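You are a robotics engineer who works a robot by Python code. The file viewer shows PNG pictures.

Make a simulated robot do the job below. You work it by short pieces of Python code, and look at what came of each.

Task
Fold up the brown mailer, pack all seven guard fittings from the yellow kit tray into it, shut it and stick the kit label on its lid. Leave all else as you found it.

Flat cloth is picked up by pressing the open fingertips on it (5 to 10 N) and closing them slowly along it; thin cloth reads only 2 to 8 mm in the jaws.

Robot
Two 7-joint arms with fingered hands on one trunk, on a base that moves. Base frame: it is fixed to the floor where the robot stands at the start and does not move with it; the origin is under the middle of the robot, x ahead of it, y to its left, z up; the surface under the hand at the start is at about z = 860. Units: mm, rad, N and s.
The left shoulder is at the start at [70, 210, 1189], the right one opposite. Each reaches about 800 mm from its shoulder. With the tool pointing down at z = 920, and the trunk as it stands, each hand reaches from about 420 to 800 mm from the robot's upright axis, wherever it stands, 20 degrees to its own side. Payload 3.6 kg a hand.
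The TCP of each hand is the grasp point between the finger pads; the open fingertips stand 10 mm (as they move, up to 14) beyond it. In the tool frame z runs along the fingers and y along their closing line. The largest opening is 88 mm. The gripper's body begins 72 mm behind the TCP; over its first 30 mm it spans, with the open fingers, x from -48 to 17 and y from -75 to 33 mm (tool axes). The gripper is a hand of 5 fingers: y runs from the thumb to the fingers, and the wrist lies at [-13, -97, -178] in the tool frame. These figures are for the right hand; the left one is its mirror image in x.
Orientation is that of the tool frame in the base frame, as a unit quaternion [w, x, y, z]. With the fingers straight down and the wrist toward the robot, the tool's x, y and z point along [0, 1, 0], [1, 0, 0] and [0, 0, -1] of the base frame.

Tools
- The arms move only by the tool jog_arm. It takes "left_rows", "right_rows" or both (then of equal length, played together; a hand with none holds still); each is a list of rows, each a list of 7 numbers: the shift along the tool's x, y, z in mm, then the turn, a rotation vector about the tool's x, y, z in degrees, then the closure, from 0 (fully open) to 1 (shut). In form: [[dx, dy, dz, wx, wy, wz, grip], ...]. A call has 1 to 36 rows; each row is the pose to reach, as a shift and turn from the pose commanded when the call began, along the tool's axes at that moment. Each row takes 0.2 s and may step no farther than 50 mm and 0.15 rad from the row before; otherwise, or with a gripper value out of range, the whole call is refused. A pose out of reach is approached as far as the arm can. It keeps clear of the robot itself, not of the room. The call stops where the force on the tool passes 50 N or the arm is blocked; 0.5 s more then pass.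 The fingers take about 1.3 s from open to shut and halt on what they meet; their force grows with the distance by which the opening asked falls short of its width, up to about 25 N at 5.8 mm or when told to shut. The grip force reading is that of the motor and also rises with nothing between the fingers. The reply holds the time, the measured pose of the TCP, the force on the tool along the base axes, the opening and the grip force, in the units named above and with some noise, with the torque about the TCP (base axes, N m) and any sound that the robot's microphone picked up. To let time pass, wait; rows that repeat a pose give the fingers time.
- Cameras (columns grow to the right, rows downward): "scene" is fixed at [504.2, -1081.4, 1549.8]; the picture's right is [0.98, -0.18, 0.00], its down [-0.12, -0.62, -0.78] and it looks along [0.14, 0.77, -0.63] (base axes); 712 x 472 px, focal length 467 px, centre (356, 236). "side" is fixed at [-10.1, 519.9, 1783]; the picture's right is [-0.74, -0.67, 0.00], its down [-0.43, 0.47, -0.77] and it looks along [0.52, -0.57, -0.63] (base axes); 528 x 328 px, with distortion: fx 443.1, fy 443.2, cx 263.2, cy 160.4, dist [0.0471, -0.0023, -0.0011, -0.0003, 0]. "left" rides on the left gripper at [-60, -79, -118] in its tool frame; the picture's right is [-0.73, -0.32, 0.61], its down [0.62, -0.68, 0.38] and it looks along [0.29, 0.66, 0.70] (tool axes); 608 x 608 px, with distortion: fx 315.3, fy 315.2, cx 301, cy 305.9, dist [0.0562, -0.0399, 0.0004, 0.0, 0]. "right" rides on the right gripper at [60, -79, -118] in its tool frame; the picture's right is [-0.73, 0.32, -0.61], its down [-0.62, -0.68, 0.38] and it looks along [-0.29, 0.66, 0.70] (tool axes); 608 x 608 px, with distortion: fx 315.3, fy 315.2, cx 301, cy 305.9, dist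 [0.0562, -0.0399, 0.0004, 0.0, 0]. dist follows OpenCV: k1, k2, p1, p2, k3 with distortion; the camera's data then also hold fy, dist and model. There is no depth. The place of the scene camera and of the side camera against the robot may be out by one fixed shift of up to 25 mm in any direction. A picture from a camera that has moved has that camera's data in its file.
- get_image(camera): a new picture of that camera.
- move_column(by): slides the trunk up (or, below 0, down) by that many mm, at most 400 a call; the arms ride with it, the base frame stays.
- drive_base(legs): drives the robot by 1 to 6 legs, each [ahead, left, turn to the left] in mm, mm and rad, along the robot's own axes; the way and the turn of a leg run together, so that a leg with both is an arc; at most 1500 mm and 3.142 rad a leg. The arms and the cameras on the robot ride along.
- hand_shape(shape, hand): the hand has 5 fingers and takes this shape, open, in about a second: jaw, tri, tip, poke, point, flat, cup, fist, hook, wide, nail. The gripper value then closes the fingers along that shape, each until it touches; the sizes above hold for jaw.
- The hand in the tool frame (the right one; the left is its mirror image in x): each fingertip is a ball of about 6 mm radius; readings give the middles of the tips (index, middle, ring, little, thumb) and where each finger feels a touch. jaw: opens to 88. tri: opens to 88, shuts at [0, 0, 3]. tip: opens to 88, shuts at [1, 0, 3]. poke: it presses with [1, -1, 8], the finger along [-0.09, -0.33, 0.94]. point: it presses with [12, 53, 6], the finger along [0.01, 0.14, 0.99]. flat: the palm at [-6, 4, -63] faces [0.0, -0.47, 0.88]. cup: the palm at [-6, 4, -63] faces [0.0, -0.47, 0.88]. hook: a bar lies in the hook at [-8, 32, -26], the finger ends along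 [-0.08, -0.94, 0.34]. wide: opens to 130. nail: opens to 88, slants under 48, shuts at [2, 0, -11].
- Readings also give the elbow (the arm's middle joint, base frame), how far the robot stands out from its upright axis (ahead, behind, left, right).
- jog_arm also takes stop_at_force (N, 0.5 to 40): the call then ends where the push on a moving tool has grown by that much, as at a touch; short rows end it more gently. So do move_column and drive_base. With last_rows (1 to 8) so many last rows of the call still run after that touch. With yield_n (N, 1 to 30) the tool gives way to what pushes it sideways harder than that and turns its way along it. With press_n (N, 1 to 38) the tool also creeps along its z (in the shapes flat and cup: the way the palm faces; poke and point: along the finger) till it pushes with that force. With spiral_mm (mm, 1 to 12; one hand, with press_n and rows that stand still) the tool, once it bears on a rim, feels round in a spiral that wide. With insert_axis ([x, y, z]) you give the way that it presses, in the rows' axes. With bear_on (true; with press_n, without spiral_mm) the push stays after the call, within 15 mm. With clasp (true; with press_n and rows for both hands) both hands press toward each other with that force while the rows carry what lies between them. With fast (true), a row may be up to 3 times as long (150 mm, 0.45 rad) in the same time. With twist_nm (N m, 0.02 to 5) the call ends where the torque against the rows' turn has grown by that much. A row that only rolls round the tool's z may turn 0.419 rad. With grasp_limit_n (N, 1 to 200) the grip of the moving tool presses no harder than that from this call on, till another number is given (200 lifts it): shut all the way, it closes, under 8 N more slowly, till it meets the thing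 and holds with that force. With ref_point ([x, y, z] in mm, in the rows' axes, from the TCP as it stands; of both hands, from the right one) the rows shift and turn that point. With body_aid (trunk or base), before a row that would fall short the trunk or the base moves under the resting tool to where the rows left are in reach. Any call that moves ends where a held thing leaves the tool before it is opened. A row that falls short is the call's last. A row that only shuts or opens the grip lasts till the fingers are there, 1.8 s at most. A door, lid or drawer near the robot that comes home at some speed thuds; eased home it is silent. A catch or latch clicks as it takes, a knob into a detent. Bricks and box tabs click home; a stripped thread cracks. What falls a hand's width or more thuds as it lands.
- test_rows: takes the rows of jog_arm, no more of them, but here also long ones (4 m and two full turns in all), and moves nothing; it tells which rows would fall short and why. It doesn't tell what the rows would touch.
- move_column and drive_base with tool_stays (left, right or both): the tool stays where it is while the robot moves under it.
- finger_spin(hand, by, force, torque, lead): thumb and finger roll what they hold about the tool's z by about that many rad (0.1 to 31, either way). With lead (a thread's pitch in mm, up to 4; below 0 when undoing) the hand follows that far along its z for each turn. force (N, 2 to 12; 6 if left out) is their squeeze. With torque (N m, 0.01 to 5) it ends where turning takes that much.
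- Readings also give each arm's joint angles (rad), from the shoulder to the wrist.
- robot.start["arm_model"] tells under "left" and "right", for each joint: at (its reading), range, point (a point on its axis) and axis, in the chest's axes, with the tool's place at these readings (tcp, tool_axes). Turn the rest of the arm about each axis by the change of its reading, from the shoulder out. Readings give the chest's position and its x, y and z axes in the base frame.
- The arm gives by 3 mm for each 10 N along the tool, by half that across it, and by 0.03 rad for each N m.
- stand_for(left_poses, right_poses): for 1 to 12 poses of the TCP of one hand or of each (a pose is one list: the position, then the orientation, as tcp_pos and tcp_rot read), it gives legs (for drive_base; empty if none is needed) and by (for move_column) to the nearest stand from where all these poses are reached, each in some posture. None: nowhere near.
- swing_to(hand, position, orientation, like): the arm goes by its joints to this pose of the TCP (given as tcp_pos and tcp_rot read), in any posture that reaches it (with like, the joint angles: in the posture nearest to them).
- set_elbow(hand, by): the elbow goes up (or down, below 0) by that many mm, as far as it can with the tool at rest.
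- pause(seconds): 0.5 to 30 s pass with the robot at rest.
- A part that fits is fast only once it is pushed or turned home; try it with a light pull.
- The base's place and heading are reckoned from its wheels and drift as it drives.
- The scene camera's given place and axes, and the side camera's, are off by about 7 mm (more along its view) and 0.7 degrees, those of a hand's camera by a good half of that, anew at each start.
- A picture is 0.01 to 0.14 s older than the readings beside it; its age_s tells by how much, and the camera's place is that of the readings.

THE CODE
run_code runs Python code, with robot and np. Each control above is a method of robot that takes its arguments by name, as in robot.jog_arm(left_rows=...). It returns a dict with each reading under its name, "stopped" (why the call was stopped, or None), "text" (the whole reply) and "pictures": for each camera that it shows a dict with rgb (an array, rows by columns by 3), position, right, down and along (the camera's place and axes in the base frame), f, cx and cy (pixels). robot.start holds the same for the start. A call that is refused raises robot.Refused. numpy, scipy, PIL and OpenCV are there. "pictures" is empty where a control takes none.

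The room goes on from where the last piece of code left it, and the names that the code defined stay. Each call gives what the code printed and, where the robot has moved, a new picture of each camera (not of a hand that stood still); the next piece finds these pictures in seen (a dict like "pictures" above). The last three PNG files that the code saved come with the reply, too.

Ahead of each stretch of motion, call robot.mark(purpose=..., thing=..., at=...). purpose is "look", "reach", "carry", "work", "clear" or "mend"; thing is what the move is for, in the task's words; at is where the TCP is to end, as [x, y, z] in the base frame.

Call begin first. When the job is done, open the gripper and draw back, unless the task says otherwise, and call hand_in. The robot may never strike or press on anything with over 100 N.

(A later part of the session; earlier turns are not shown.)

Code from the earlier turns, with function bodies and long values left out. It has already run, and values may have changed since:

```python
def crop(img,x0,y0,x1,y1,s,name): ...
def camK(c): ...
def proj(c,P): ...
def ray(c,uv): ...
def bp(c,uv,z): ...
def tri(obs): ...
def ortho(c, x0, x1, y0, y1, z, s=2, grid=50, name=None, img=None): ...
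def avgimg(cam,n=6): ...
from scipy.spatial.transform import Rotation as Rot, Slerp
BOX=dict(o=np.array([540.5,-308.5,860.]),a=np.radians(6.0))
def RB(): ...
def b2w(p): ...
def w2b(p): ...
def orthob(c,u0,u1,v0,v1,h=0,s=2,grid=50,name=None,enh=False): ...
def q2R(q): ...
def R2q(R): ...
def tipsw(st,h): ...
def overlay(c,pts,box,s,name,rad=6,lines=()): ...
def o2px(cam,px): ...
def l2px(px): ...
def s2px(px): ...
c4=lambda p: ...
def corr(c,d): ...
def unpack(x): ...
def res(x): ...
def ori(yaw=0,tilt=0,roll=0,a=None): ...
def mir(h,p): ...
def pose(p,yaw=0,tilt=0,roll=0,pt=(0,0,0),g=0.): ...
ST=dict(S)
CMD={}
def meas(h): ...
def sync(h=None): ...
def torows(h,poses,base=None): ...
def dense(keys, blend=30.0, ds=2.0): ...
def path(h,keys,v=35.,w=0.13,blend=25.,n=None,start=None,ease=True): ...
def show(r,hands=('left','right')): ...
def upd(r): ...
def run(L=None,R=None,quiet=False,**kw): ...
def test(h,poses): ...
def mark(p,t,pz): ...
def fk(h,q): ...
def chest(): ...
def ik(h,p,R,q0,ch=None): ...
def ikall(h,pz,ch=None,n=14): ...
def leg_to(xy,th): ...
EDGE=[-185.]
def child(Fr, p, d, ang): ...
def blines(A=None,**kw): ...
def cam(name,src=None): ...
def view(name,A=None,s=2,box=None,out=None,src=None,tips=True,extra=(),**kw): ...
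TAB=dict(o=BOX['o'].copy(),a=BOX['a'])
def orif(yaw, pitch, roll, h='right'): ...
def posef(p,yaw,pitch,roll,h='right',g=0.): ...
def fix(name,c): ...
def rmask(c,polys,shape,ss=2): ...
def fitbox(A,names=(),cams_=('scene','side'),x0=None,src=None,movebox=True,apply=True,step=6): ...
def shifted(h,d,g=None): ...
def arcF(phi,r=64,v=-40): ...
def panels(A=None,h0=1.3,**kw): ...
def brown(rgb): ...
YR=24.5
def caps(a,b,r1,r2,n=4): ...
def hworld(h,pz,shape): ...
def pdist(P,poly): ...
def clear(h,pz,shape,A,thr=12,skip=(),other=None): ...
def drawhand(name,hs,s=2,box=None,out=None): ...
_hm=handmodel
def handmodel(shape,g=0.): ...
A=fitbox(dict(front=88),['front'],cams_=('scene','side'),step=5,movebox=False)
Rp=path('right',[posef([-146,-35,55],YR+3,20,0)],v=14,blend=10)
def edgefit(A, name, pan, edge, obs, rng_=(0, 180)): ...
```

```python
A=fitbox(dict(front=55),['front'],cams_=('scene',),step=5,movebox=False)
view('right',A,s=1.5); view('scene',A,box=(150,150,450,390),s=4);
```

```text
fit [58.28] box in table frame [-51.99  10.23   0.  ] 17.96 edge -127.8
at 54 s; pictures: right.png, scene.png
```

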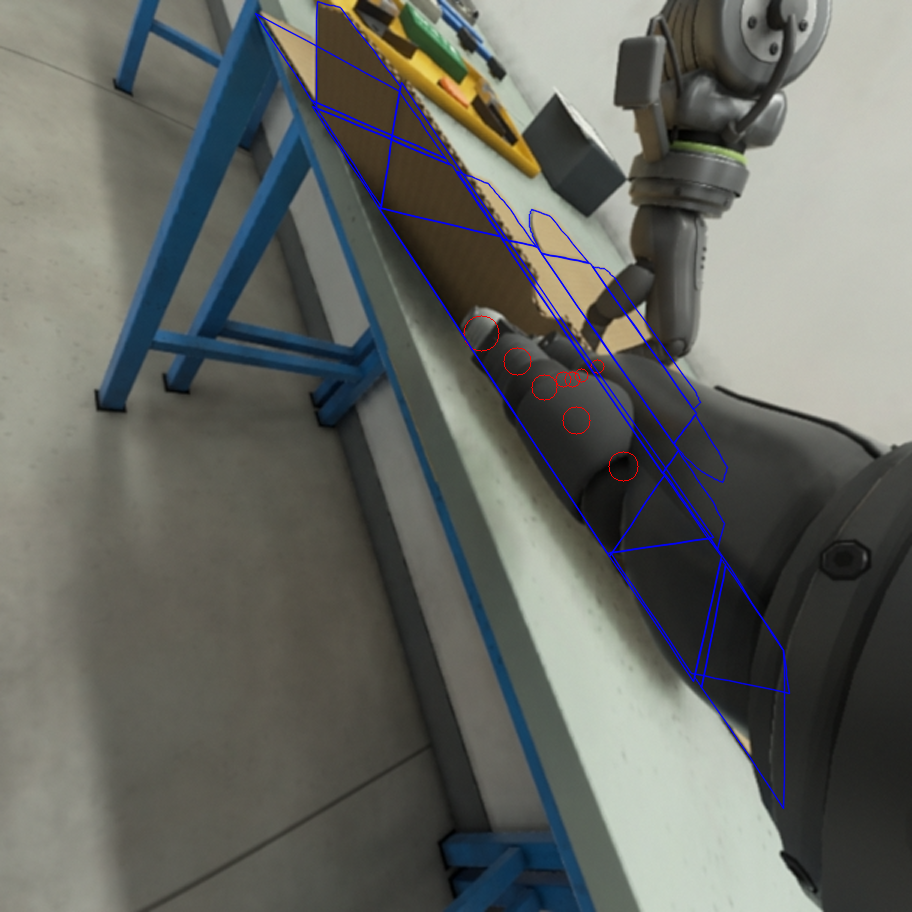

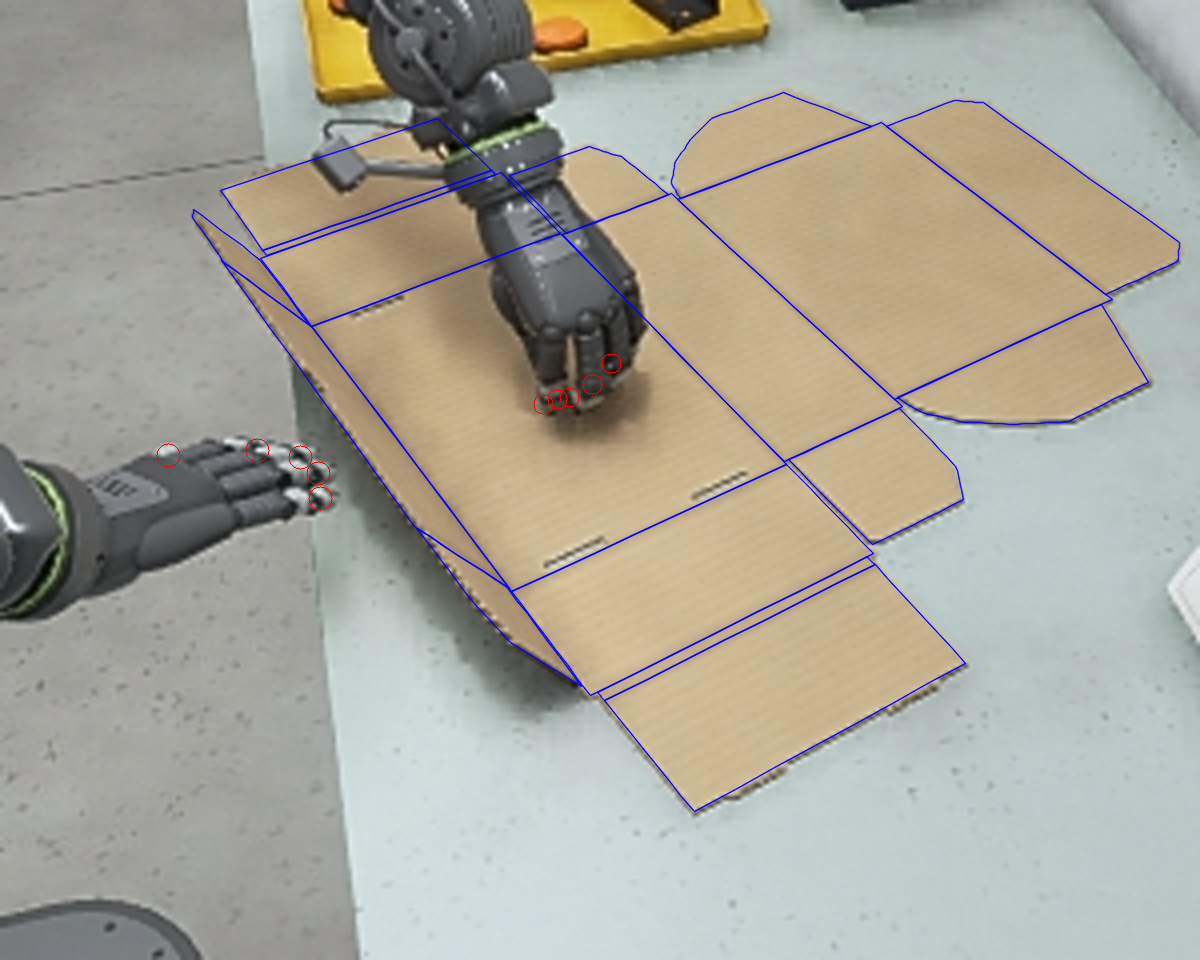

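```python
RT=Rot.from_euler('z',TAB['a']).as_matrix()
def t2w(p): return np.asarray(p,float)@RT.T+TAB['o']
def w2t(p): return (np.asarray(p,float)-TAB['o'])@RT
# mass distribution of the blank
PN=panels(dict(front=57)); pts=[]
def area(P): return 0.5*np.linalg.norm(sum(np.cross(a,b) for a,b in zip(P,np.roll(P,-1,0))))
cor=np.concatenate([P[:,:2] for P in PN.values()]); wt=np.concatenate([np.full(len(P),area(P)/len(P)) for P in PN.values()])
com=(cor*wt[:,None]).sum(0)/wt.sum(); rho=(np.linalg.norm(cor-com,axis=1)*wt).sum()/wt.sum(); print('com',com,'rho',rho,'area',wt.sum()/1e6)
def simpull(hitch,way,rho=165,com=com):
    o=w2t(BOX['o'])[:2]; a=BOX['a']-TAB['a']; R2=lambda a:np.array([[np.cos(a),-np.sin(a)],[np.sin(a),np.cos(a)]])
    p=o+R2(a)@hitch; mx=0
    for q in way:
        for x in np.linspace(p,q,60)[1:]:
            r=R2(a)@(np.array(hitch)-com); d=x-p; t=np.array([-r[1],r[0]])
            f=np.linalg.solve(np.eye(2)+np.outer(t,t)/rho**2,d); a+=t@f/rho**2; p=x
            fb=R2(a).T@f; mx=max(mx,abs(np.degrees(np.arctan2(fb[1],-fb[0]))))
    return p-R2(a)@hitch,np.degrees(a),mx
for v in (-70,-90,-110):
    for vend in (0,-15):
        print(v,vend,[ (np.round(x,1)) for x in simpull([-85,v],[np.array([-143-85,v+vend])])],[ (np.round(x,1)) for x in simpull([-85,v],[np.array([-143-85,v+vend])],200)])
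```

```text
com [84.53  0.  ] rho 209.58740303518113 area 0.2255075
-70 0 [array([-149.4,    7.1]), np.float64(5.0), np.float64(6.0)] [array([-152.2,    9.8]), np.float64(7.0), np.float64(7.2)]
-70 -15 [array([-152. ,   -5.3]), np.float64(6.9), np.float64(9.1)] [array([-154.4,   -3.1]), np.float64(8.6), np.float64(5.2)]
-90 0 [array([-148.4,    4.8]), np.float64(3.3), np.float64(10.5)] [array([-152. ,    7.7]), np.float64(5.5), np.float64(5.3)]
-90 -15 [array([-151.3,   -7.8]), np.float64(5.1), np.float64(13.5)] [array([-154.6,   -5.3]), np.float64(7.0), np.float64(9.1)]
-110 0 [array([-146.5,    2.6]), np.float64(1.8), np.float64(14.8)] [array([-151.1,    5.8]), np.float64(4.1), np.float64(9.2)]
-110 -15 [array([-149.8,  -10.1]), np.float64(3.4), np.float64(17.7)] [array([-153.9,   -7.4]), np.float64(5.5), np.float64(12.9)]
at 54 s; pictures: none, as the robot has not moved
```

```python
for v in (-125,-150,-170):
    for vend in (12,0):
        print(v,vend,[ (np.round(x,1)) for x in simpull([-85,v],[np.array([-143-85,v+vend])],170)],[ (np.round(x,1)) for x in simpull([-85,v],[np.array([-143-85,v+vend])],210)])
keep=dict(BOX); keepE=EDGE[0]
BOX.update(o=t2w([-143,5,0]),a=TAB['a']); EDGE[0]=-40.
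cp,cR=chest(); shR=cp+cR@[66.9,-209.9,0]; shL=cp+cR@[66.9,210.7,0]
def wristd(h,pz): return np.linalg.norm(pz[0]+pz[1]@mir(h,[-13,-97,-178])-(shR if h=='right' else shL))
print('shoulder',w2b(shR))
At=dict(front=57,tilt=13,back=-1)
print('wing',panels(At)['wR'].round())
for yaw,u,v,pit in [(55,250,-140,14),(55,265,-145,14),(65,245,-150,14),(65,255,-150,18),(75,235,-150,14),(45,275,-140,14)]:
    pz=posef([u,v,14],yaw,pit,0); print(yaw,u,v,pit,round(wristd('right',pz)),clear('right',pz,'flat',At,thr=10))
BOX.update(keep); EDGE[0]=keepE
```

```text
-125 12 [array([-142.7,   11.8]), np.float64(-0.1), np.float64(14.6)] [array([-149. ,   15.9]), np.float64(2.7), np.float64(8.5)]
-125 0 [array([-145.4,    1.6]), np.float64(1.1), np.float64(17.1)] [array([-151.3,    5.2]), np.float64(3.7), np.float64(10.5)]
-150 12 [array([-139. ,    9.7]), np.float64(-1.5), np.float64(19.6)] [array([-146.4,   13.9]), np.float64(1.3), np.float64(11.7)]
-150 0 [array([-141.9,   -0.6]), np.float64(-0.4), np.float64(22.0)] [array([-148.9,    3.2]), np.float64(2.2), np.float64(15.0)]
-170 12 [array([-135.7,    8.2]), np.float64(-2.5), np.float64(23.3)] [array([-143.9,   12.5]), np.float64(0.3), np.float64(15.2)]
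-170 0 [array([-138.7,   -2.2]), np.float64(-1.4), np.float64(25.7)] [array([-146.5,    1.7]), np.float64(1.2), np.float64(18.4)]
shoulder [-365.78 -215.29  438.97]
wing [[ 158. -118.   46.]
 [ 162. -136.   46.]
 [ 176. -156.   50.]
 [ 198. -172.   54.]
 [ 222. -187.   59.]
 [ 280. -187.   72.]
 [ 305. -118.   77.]]
55 250 -140 14 594 [(4, 'thumb', 'eBR'), (9, 'middle', 'table'), (10, 'palm', 'wR')]
55 265 -145 14 607 [(9, 'middle', 'table'), (9, 'palm', 'wR')]
65 245 -150 14 623 [(9, 'middle', 'table')]
65 255 -150 18 626 [(9, 'middle', 'table')]
75 235 -150 14 648 [(9, 'middle', 'table')]
45 275 -140 14 586 [(1, 'palm', 'wR'), (3, 'thumb', 'wR'), (9, 'middle', 'table')]
at 54 s; pictures: none, as the robot has not moved
```

```python
q=np.array(ST['right_joint angles']); 
for j4 in (0.05,.2,.4,.6,.8,1.0,2.3,2.5):
    q[3]=j4; P=fk('right',q)[2]; print(j4,round(np.linalg.norm(P[5]-P[1])),end='; ')
print()
A=dict(front=57)
def poset(p,yaw=0,tilt=0,roll=0,pt=(0,0,0),g=0.):
    R=ori(yaw,tilt,roll,a=TAB['a']); return (t2w(p)-R@np.array(pt,float),R,g)
def poseft(p,yaw,pitch,roll):
    k=dict(BOX); BOX.update(TAB); z=posef(p,yaw,pitch,roll); BOX.update(k); return z
CMD['left']=(meas('left')[0]+[0,0,-7.],meas('left')[1]); sync('right')
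hitch=pose([-70,-150,19],-95,g=1)
print(clear('left',hitch,'jaw',A,thr=12))
kL=[pose([-2,-22,28],-88,g=1),pose([-45,-140,28],-95,g=1),hitch,poset([-143-76,5-150+3,19],-88,g=1)]
kR=[posef([-165,-70,110],30,20,0),posef([-120,-260,130],35,18,0),poseft([60,-270,70],55,14,0),poseft([95,-230,40],58,14,0)]
Rp=path('right',kR,v=45,blend=50)
Lp=path('left',kL[:3],v=30,blend=15)
print(len(Rp),len(Lp))
for pz in Rp: 
    c=clear('right',pz,'flat',A,thr=15)
    if c: print(w2b(pz[0]),c)
test('right',Rp); test('left',Lp+path('left',kL[3:],start=Lp[-1]))
```

```text
0.05 599; 0.2 601; 0.4 598; 0.6 589; 0.8 574; 1.0 553; 2.3 298; 2.5 244; 
[(6, 'index', 'eFR'), (7, 'middle', 'oR'), (8, 'index', 'oR'), (9, 'middle', 'table'), (9, 'thumb', 'oR'), (10, 'index', 'table'), (10, 'ring', 'oR'), (11, 'thumb', 'table'), (12, 'thumb', 'eFR')]
12 7
right hand would fall short: row 12 (row 12: the arm is stretched; short by 4.0 mm and 0.0 rad; the last pose is in reach with the trunk moved by -150.0 mm; with body_aid the robot looks for a place from which the rows are in reach)
right fingertips at the last pose, as now bent (base frame): [[645.0, -517.0, 903.0], [666.0, -516.0, 901.0], [679.0, -531.0, 903.0], [687.0, -557.0, 909.0], [608.0, -539.0, 913.0]]
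every row is in reach
left fingertips at the last pose, as now bent (base frame): [[337.0, -463.0, 875.0], [350.0, -465.0, 875.0], [365.0, -462.0, 877.0], [378.0, -461.0, 887.0], [343.0, -465.0, 877.0]]
at 54 s; pictures: scene, side
```

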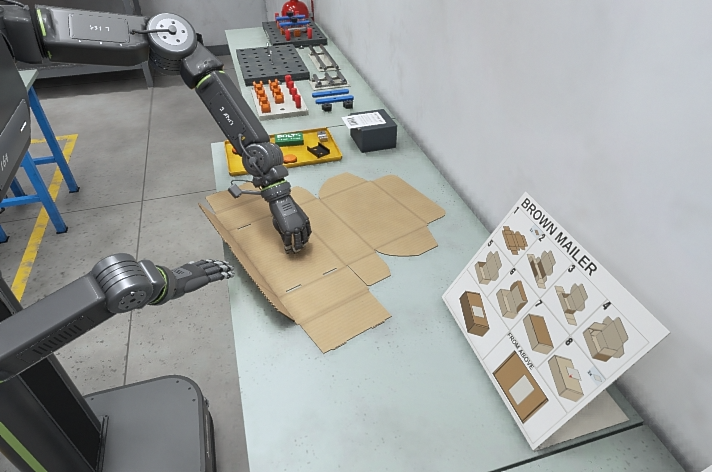

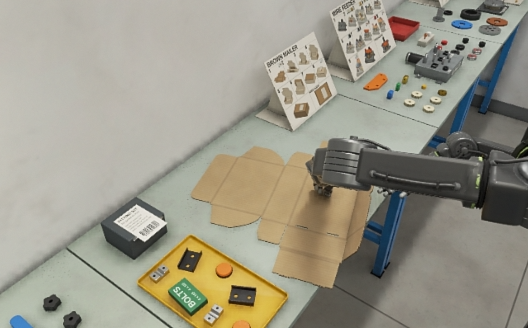

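```python
kR=[posef([-165,-70,110],30,20,0),posef([-120,-270,135],35,18,0),poseft([70,-250,115],57,14,0)]
Rp=path('right',kR,v=45,blend=50)
Lp=path('left',kL[:3],v=30,blend=15); Lp=[Lp[0]]*0+path('left',kL[:3],v=30,blend=15,n=len(Rp))
mark('mend','brown mailer',Lp[-1])
r=run(L=Lp,R=Rp)
sync('left'); Lp=path('left',[kL[3]],v=20)
mark('mend','brown mailer',Lp[-1])
r=run(L=Lp)
```

```text
t 56.3 stopped: None
left tcp [ -68.19 -149.78   16.2 ] err [ 1.81  0.22 -2.8 ] 0.7 F [0.26 0.1  0.3 ] w 0.0 gf 24.7 elb [-114.  188.  352.] q [ 1.33 -0.11 -2.13  0.97 -1.1   0.4   2.61]
right tcp [ -30.34 -332.23   78.  ] err [ 3.1  -2.24 -0.07] 0.3 F [ 0.74 -0.55  0.1 ] w 80.6 gf 0.0 elb [-391. -288.  251.] q [ 0.63  0.63 -0.3   1.   -1.62  1.22  1.87]
  > left joints allow a turn about the tool's z of: [0.524, -0.175]
  > right joints allow a turn about the tool's z of: [1.047, -0.349]
t 58.7 stopped: None
left tcp [-206.11  -93.85   18.4 ] err [-0.29 -0.53 -0.6 ] 0.5 F [0.6  0.83 1.5 ] w 0.0 gf 24.6 elb [-120.  148.  444.] q [ 1.68 -0.27 -2.57  1.62 -0.41 -0.17  2.29]
  > left joints allow a turn about the tool's z of: [1.571, 0.0]
at 59 s; pictures: scene, right, left, side
```

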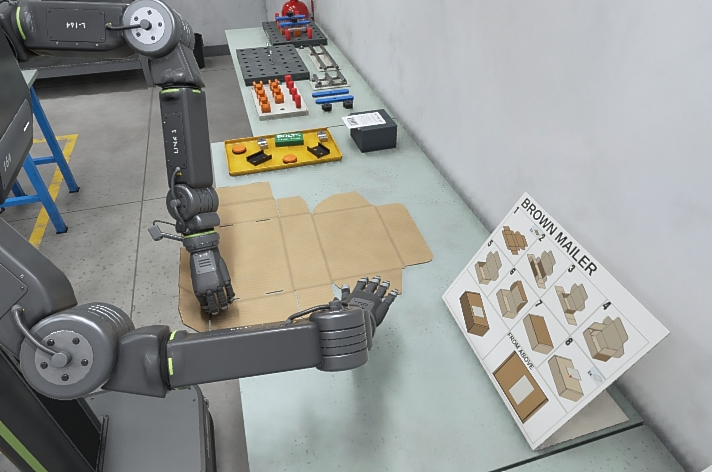

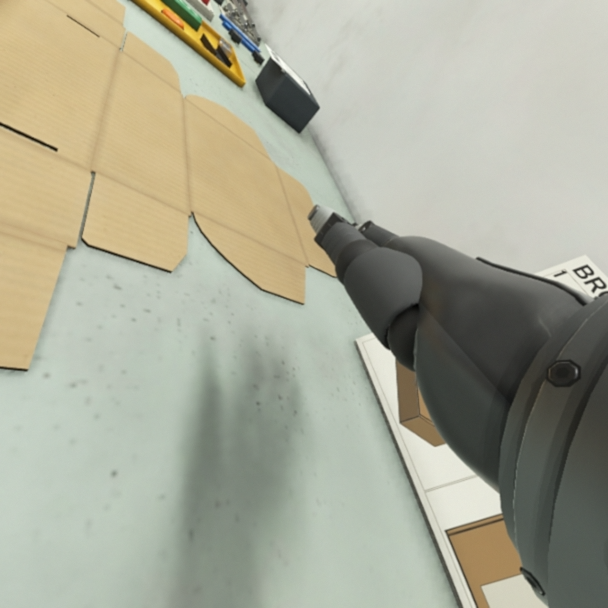

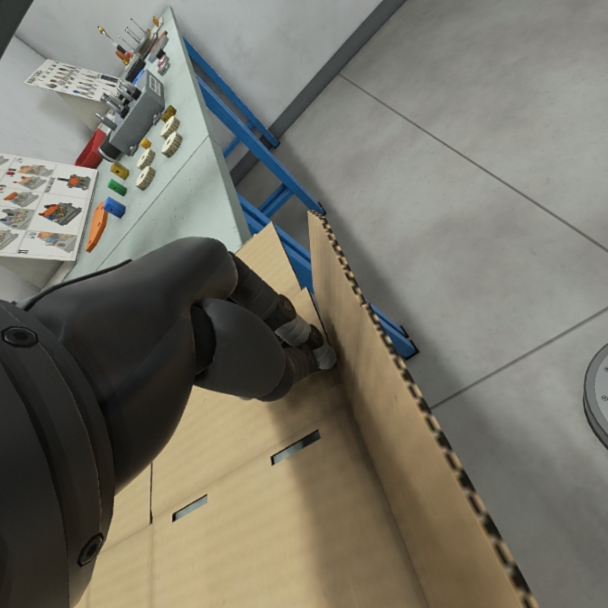

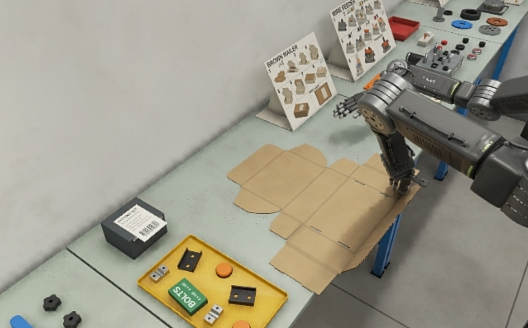

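```python
BOX.update(o=t2w([-143,5,0]),a=TAB['a']+0.02)
A=fitbox(dict(front=57),['front'],cams_=('scene','side'),step=6)
view('right',A,s=1.5); view('left',A,s=1.5); view('scene',A,box=(130,150,430,390),s=4);
```

```text
fit [ 11.13  -0.73 -11.67  51.15] box in table frame [-131.86    4.49    0.  ] -1.77 edge -51.0
at 59 s; pictures: right.png, left.png, scene.png
```

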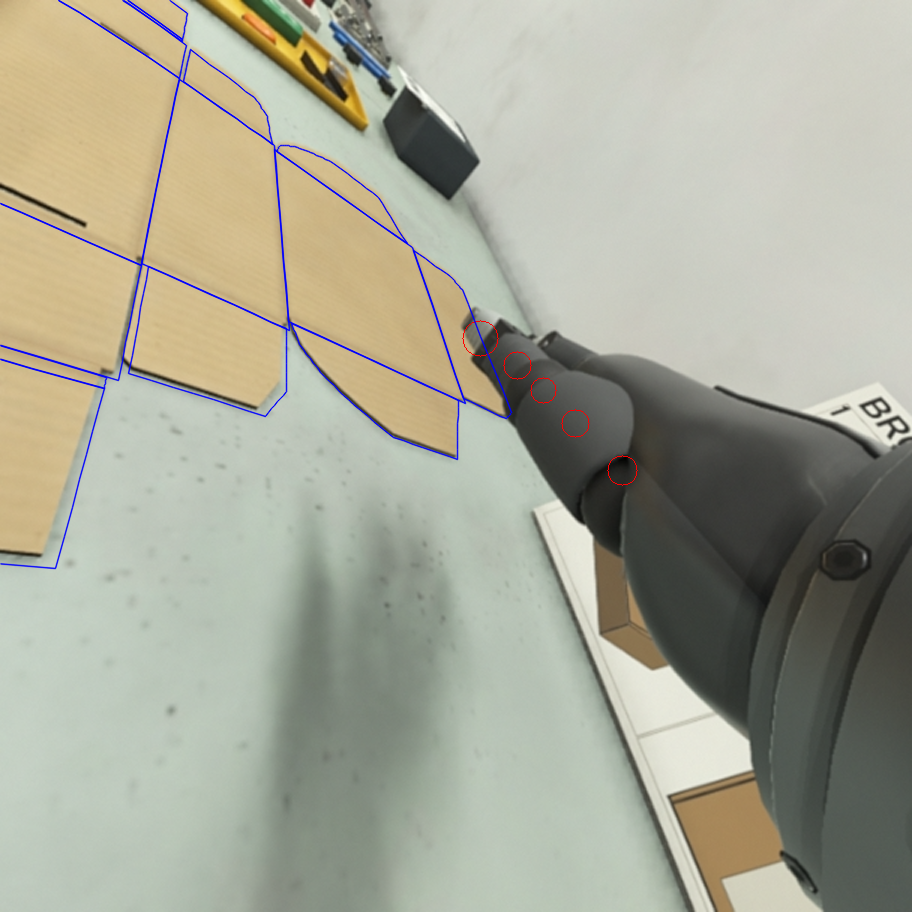

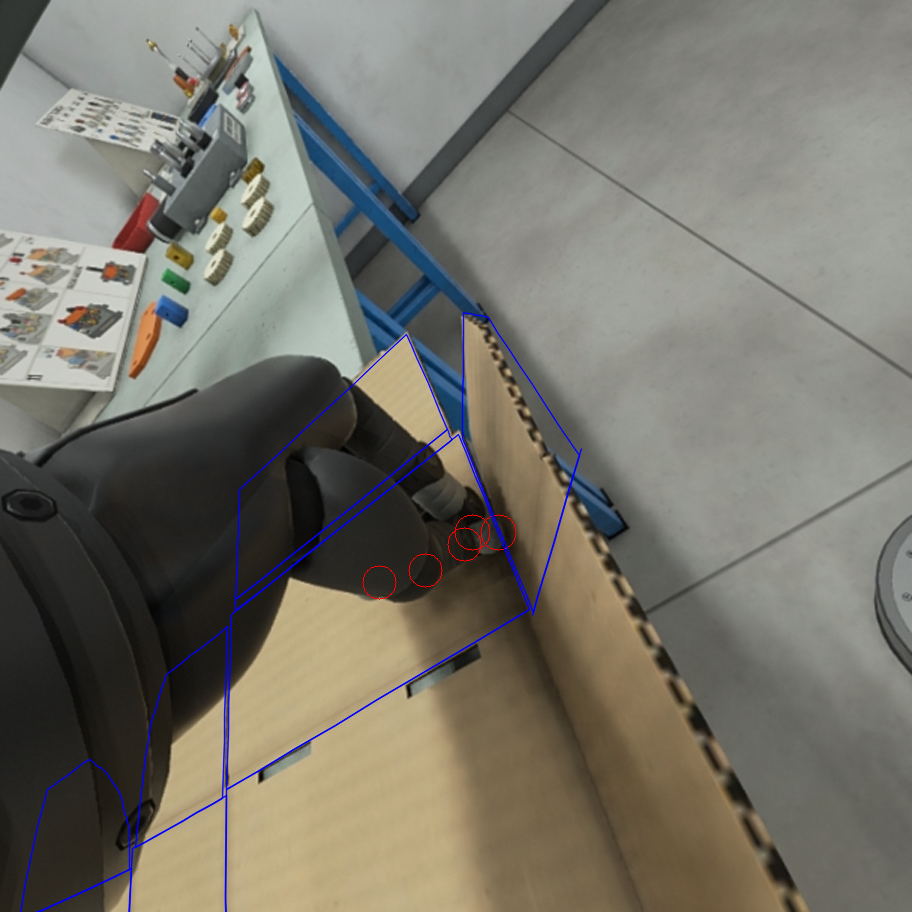

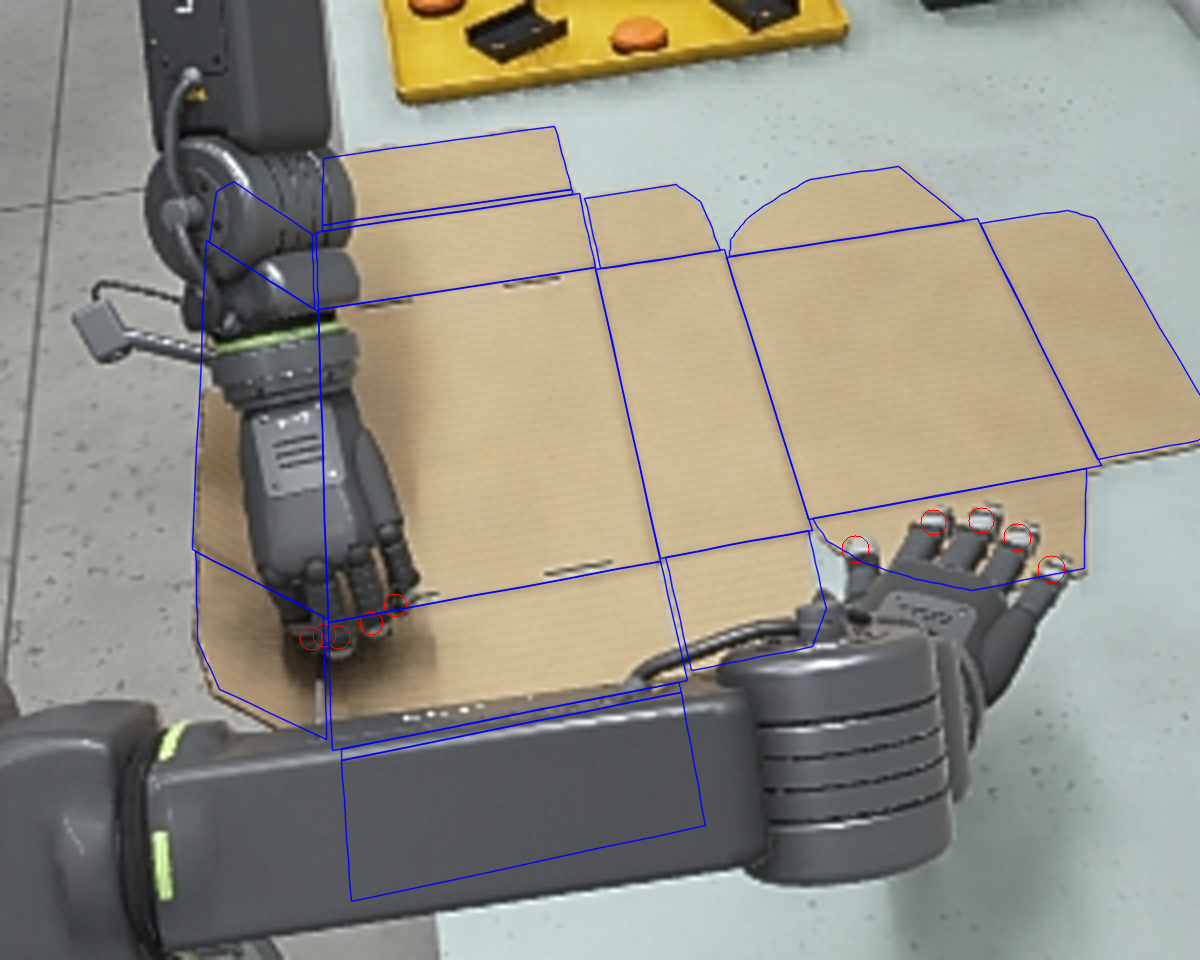

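```python
sync()
Lp=path('left',[pose([-62,-110,22],-86,g=1),pose([-62,45,20],-86,g=1),pose([-72,52,18],-86,g=1)],v=40,blend=12)
Lp+=path('left',[pose([-88,52,18],-86,g=1)],v=8,start=Lp[-1],ease=False)
mark('mend','brown mailer',Lp[-1])
r=run(L=Lp)
robot.mark(purpose='reach',thing='brown mailer back wall',at=(meas('right')[0]-[0,0,75]).tolist())
r=robot.move_column(by=-75,tool_stays='left'); upd(r); sync(); show(r)
```

```text
t 60.9 stopped: None
left tcp [-90.09  51.68  16.5 ] err [-2.09 -0.32 -1.5 ] 0.2 F [ 1.08 -0.29  0.3 ] w 0.0 gf 25.1 elb [-99. 323. 432.] q [ 1.64  0.45 -2.57  1.96 -0.11 -0.09  1.37]
  > left joints allow a turn about the tool's z of: [4.887, -1.396]
t 62.7 stopped: None
left tcp [-90.47  50.71  17.7 ] err [0. 0. 0.] 0.0 F [-0.44  0.74 -0.7 ] w 0.0 gf 24.4 elb [-112.  339.  416.] q [ 1.85  0.51 -2.55  2.13  0.81 -0.1   0.55]
right tcp [ 162.83 -315.31    3.7 ] err [0. 0. 0.] 0.0 F [ 0.9  -0.07  0.5 ] w 80.6 gf 0.0 elb [-188. -394.  180.] q [ 0.63  0.63 -0.31  0.99 -1.62  1.22  1.86]
at 63 s; pictures: scene, right, left, side
```

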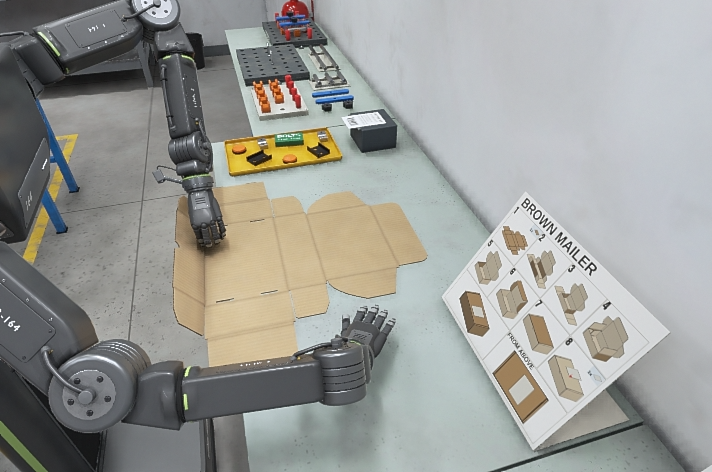

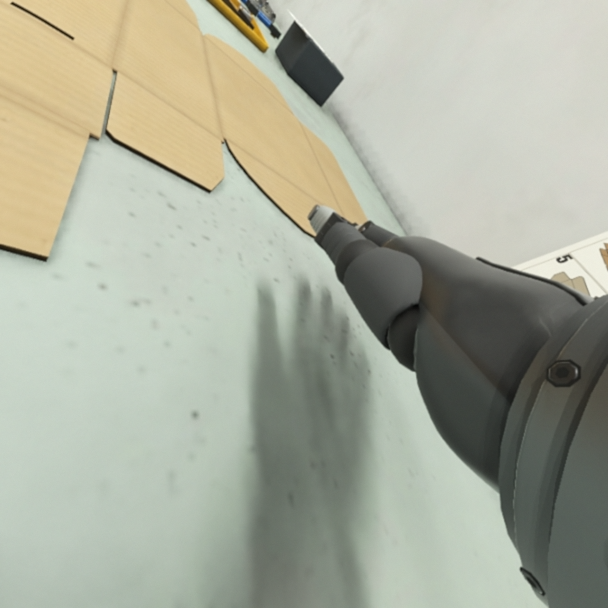

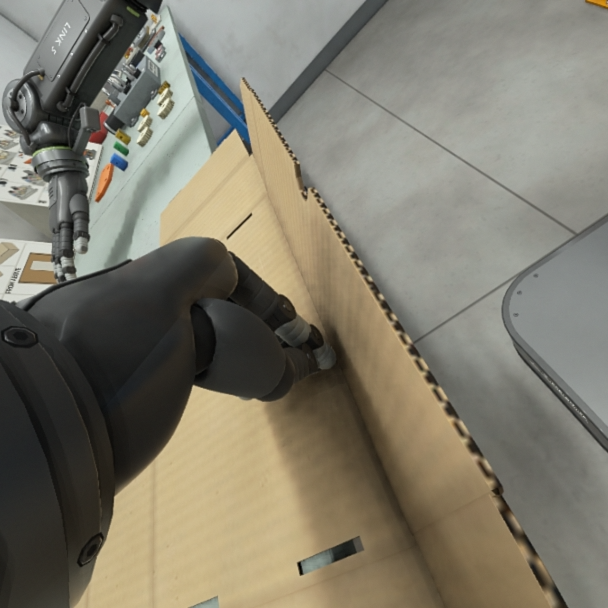

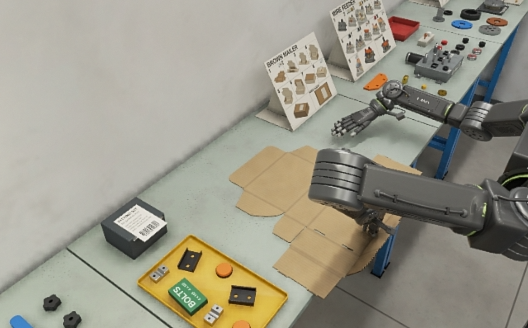

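```python
A=fitbox(dict(front=50),['front'],cams_=('scene','side'),step=4,x0=[-9,0,2])
view('right',A,s=1.5); view('left',A,s=1.5)
cp,cR=chest(); shR=cp+cR@[66.9,-209.9,0]; shL=cp+cR@[66.9,210.7,0]
At=dict(front=50,tilt=12,back=-1)
for yaw,u,v,pit in [(55,250,-148,14),(55,260,-148,14),(60,250,-150,14),(62,245,-150,14)]:
    pz=posef([u,v,14],yaw,pit,0); print(yaw,u,v,pit,round(wristd('right',pz)),clear('right',pz,'flat',At,thr=12), clear('right',pz,'flat',dict(back=10),thr=12))
```

```text
fit [-12.92   3.5    0.24  53.67] box in table frame [-144.67    8.39    0.  ] -1.71 edge -38.1
55 250 -148 14 547 [(5, 'thumb', 'eBR'), (9, 'middle', 'table'), (11, 'index', 'table'), (11, 'ring', 'table'), (11, 'thumb', 'wR')] [(-7, 'index', 'wR'), (-7, 'middle', 'wR'), (-3, 'ring', 'wR'), (-2, 'thumb', 'wR'), (5, 'little', 'wR'), (9, 'middle', 'table'), (11, 'index', 'table'), (11, 'ring', 'table')]
55 260 -148 14 556 [(9, 'middle', 'table'), (10, 'palm', 'wR'), (10, 'thumb', 'wR'), (11, 'index', 'table'), (11, 'ring', 'table')] [(-9, 'index', 'wR'), (-9, 'middle', 'wR'), (-4, 'thumb', 'wR'), (-2, 'ring', 'wR'), (7, 'little', 'wR'), (9, 'middle', 'table'), (11, 'index', 'table'), (11, 'ring', 'table')]
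60 250 -150 14 563 [(9, 'middle', 'table'), (11, 'index', 'table'), (11, 'ring', 'table')] [(-7, 'index', 'wR'), (-5, 'middle', 'wR'), (-2, 'thumb', 'wR'), (-1, 'ring', 'wR'), (6, 'little', 'wR'), (9, 'middle', 'table'), (11, 'index', 'table'), (11, 'ring', 'table')]
62 245 -150 14 566 [(9, 'middle', 'table'), (11, 'index', 'table'), (11, 'ring', 'table')] [(-7, 'index', 'wR'), (-6, 'middle', 'wR'), (-1, 'ring', 'wR'), (1, 'thumb', 'wR'), (5, 'little', 'wR'), (9, 'middle', 'table'), (11, 'index', 'table'), (11, 'ring', 'table')]
at 63 s; pictures: right.png, left.png
```

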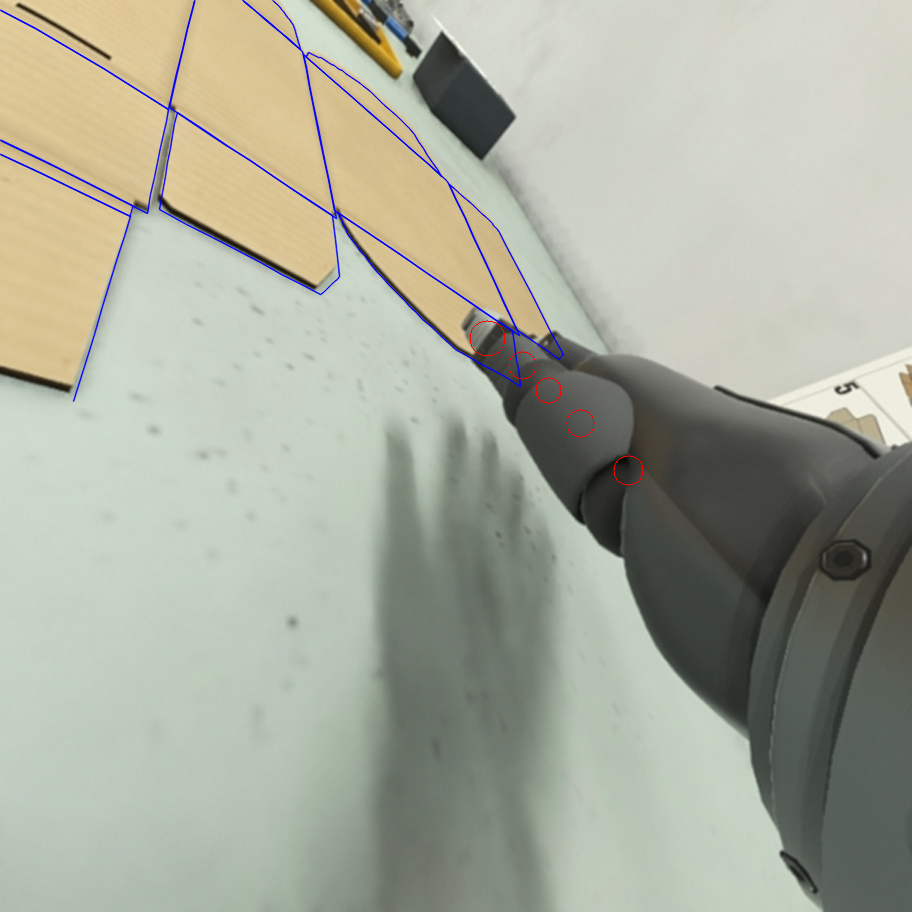

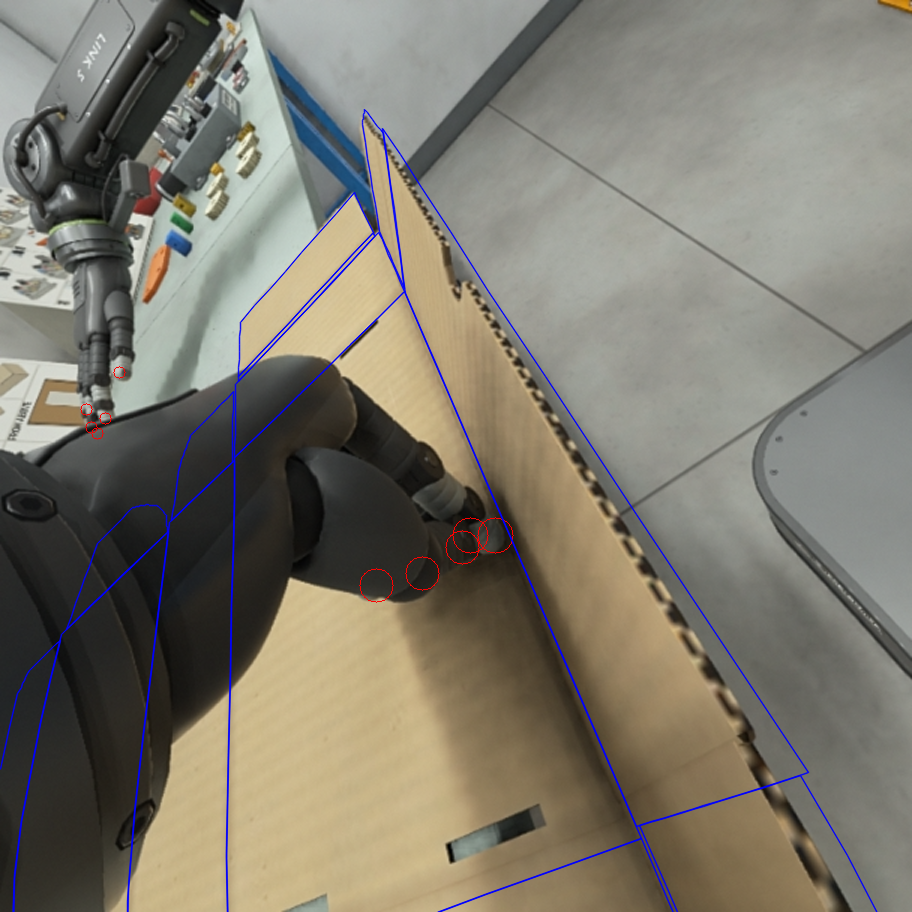

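```python
def rotabout(pz,pb,axis_b,deg):
    Rr=Rot.from_rotvec(RB()@np.array(axis_b,float)*np.radians(deg)).as_matrix(); c=b2w(pb)
    return (c+Rr@(pz[0]-c),Rr@pz[1],pz[2])
base_=pose([-73,47,12],-86,g=1)
kL=[rotabout(base_,[-39.5,0,0],[0,1,0],-t) for t in (0,4,8,12)]
Lp=path('left',kL,v=5,w=0.04,blend=2)
Rp=path('right',[posef([222,-228,16],62,14,0)],n=len(Lp))
ins=path('right',[posef([250,-150,14],62,14,0)],v=22,start=Rp[-1])
for pz in ins: print(clear('right',pz,'flat',At,thr=12,skip=('table',)),end=' ')
mark('work','brown mailer',Lp[-1])
r=run(L=Lp,R=Rp)
```

```text
[] [] [] [] [] t 65.4 stopped: None
left tcp [-73.84  46.58   5.7 ] err [ 0.92 -0.42  0.93] 0.3 F [-2.44 -1.6   4.7 ] w 0.0 gf 25.1 elb [-128.  388.  346.] q [ 1.57  0.73 -2.29  2.21  0.53 -0.41  0.47]
right tcp [ 174.77 -296.77  -21.3 ] err [-0.97 -0.5  -0.37] 0.2 F [0.22 0.18 0.1 ] w 80.6 gf 0.1 elb [-166. -386.  174.] q [ 0.65  0.58 -0.34  0.92 -1.62  1.21  1.79]
  > left joints allow a turn about the tool's z of: [0.349, -1.222]
  > right joints allow a turn about the tool's z of: [1.047, -0.349]
at 65 s; pictures: scene, right, left, side
```

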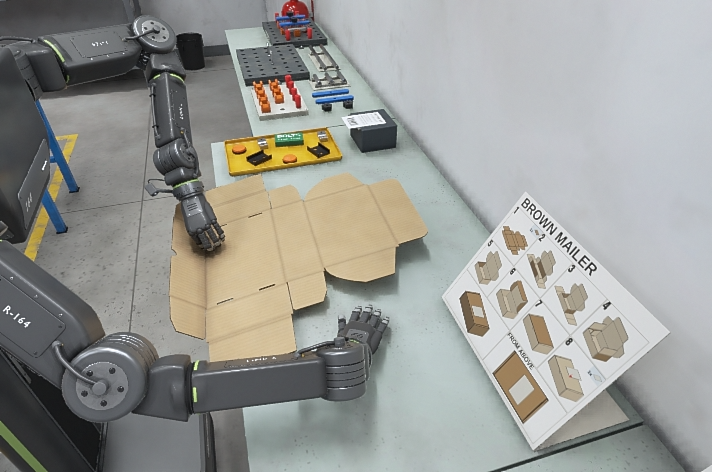

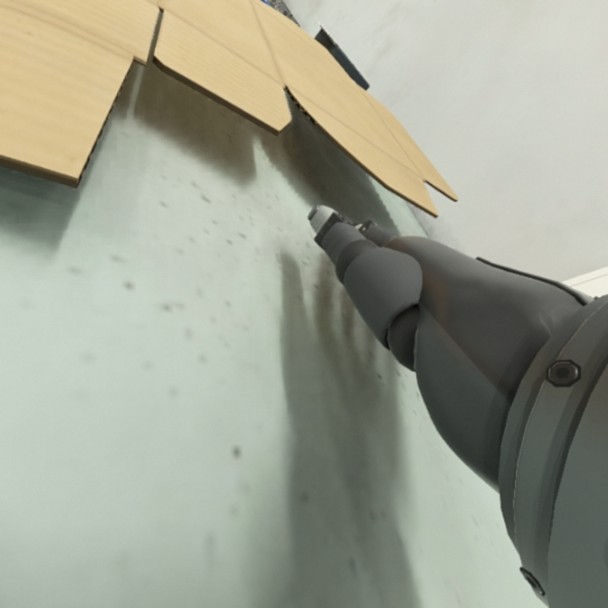

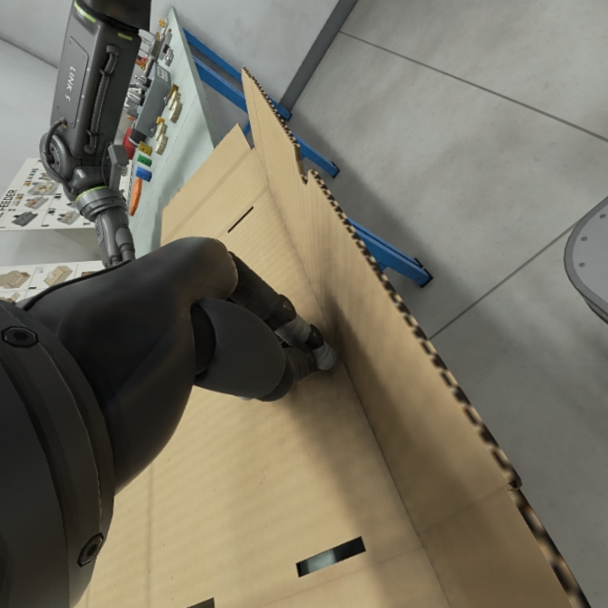

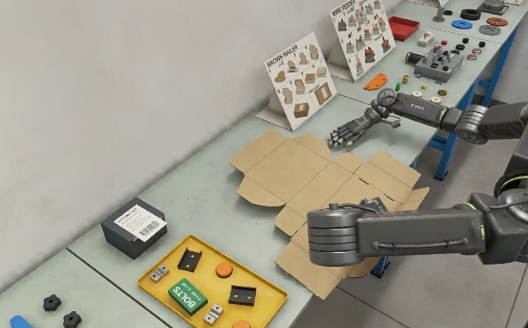

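```python
A=fitbox(dict(front=55,tilt=12,back=-1),['tilt','back'],cams_=('scene','side'),step=3)
print(panels(A)['wR'].round())
view('right',A,s=1.5); view('scene',A,box=(130,130,450,390),s=4);
```

```text
fit [-0.39 -1.25 -0.13 11.77 -3.05] box in table frame [-145.09    7.16    0.  ] -1.75 edge -37.7
[[ 159. -118.   38.]
 [ 163. -136.   39.]
 [ 178. -156.   41.]
 [ 200. -172.   44.]
 [ 225. -187.   48.]
 [ 283. -187.   57.]
 [ 308. -118.   61.]]
at 65 s; pictures: right.png, scene.png
```

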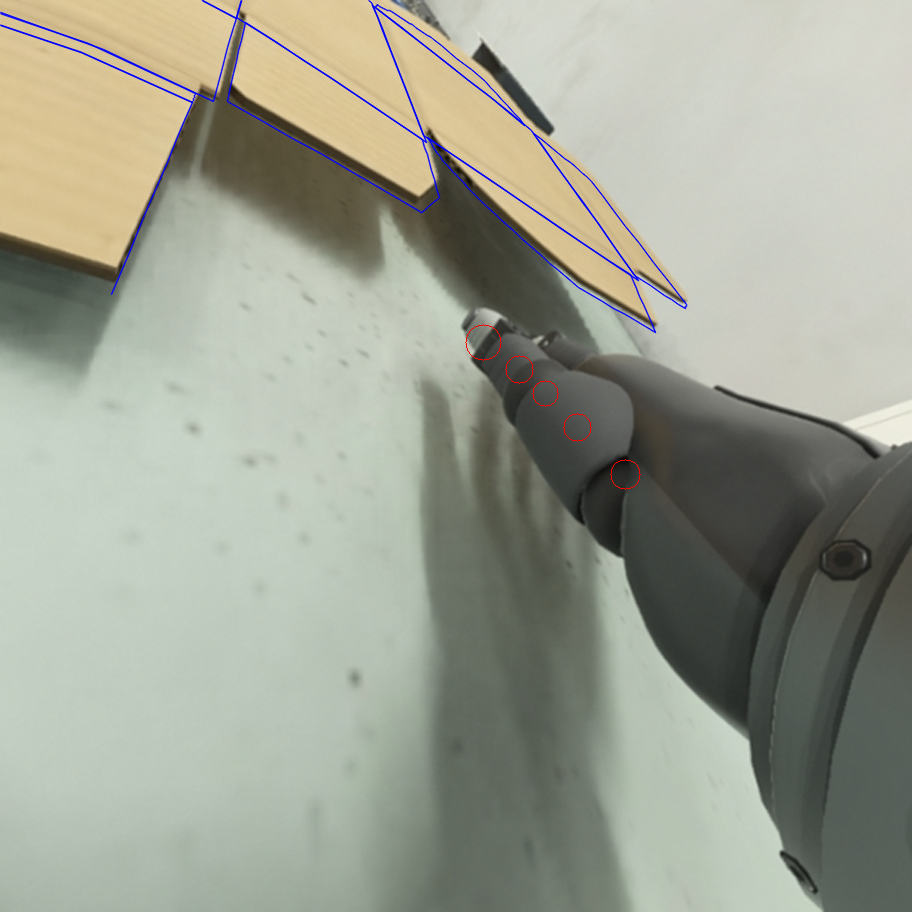

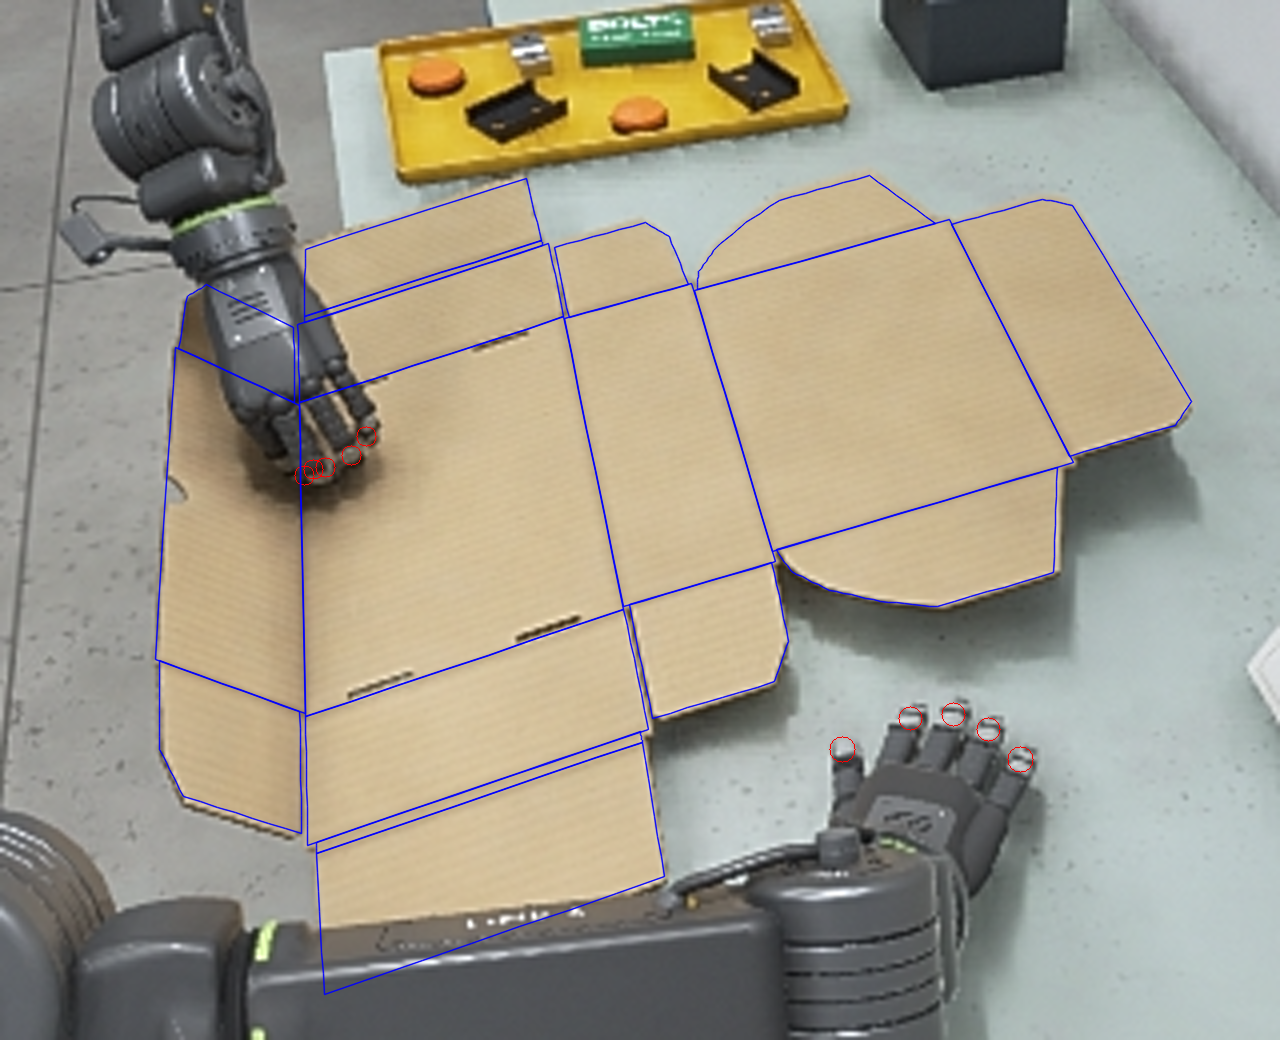

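```python
ins=path('right',[posef([252,-148,14],62,14,0)],v=25)
mark('reach','brown mailer lid',ins[-1])
r=run(R=ins)
hold=pose([14,10,22],-86,g=1)
Lp=path('left',[rotabout(base_,[-39.5,0,0],[0,1,0],-6),pose([-66,45,24],-86,g=1),pose([5,15,38],-86,g=1),hold],v=25,blend=8)
mark('reach','brown mailer',hold)
r=run(L=Lp)
r=run(L=[pose([14,10,19],-86,g=1),pose([14,10,16],-86,g=1)]+[pose([14,10,14],-86,g=1)]*3,press_n=28,bear_on=True); show(r,['right'])
```

```text
t 67.0 stopped: None
right tcp [ 206.09 -216.3   -22.8 ] err [ 0.35 -0.03  0.13] 0.2 F [ 0.9  -0.07 -0.5 ] w 80.6 gf 0.0 elb [-141. -340.  175.] q [ 0.74  0.44 -0.43  0.87 -1.7   1.11  1.88]
  > right joints allow a turn about the tool's z of: [1.047, -0.349]
t 69.7 stopped: None
left tcp [13.4   9.05 23.  ] err [-0.6  -0.95  1.  ] 0.1 F [-0.19  0.12  0.4 ] w 0.0 gf 25.7 elb [-120.  355.  279.] q [ 1.26  0.62 -1.69  1.77  1.56 -0.74 -0.5 ]
  > left_touch: [-, -, [25.4, 1.6, 7.1], -, -]
  > right_touch: [[10.5, 49.9, -58.2], -, -, -, -]
  > left joints allow a turn about the tool's z of: [1.92, -1.396]
t 71.4 stopped: None
left tcp [14.86  8.42 12.2 ] err [0. 0. 0.] 0.0 F [-0.2   0.02 27.3 ] w 0.0 gf 24.9 elb [-121.  350.  270.] q [ 1.23  0.61 -1.69  1.74  1.55 -0.72 -0.53]
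  > left_mean force: [0.18, -0.14, 24.69]
  > left_still pressing with: 28
  > right_mean force: [0.68, -0.66, -1.97]
  > right_touch: [[10.9, 51.2, -51.6], -, -, -, [34.8, 51.0, -44.3]]
  > left joints allow a turn about the tool's z of: [2.094, -1.396]
t 71.4 stopped: None
right tcp [ 204.55 -215.47  -21.8 ] err [-1.18  0.8   1.13] 0.3 F [-0.74 -1.64 -3.2 ] w 0.0 gf 0.1 elb [-140. -340.  172.] q [ 0.74  0.44 -0.43  0.87 -1.7   1.11  1.88]
  > left_mean force: [0.18, -0.14, 24.69]
  > left_still pressing with: 28
  > right_mean force: [0.68, -0.66, -1.97]
  > right_touch: [[10.9, 51.2, -51.6], -, -, -, [34.8, 51.0, -44.3]]
  > left joints allow a turn about the tool's z of: [2.094, -1.396]
at 72 s; pictures: scene, right, left, side
```

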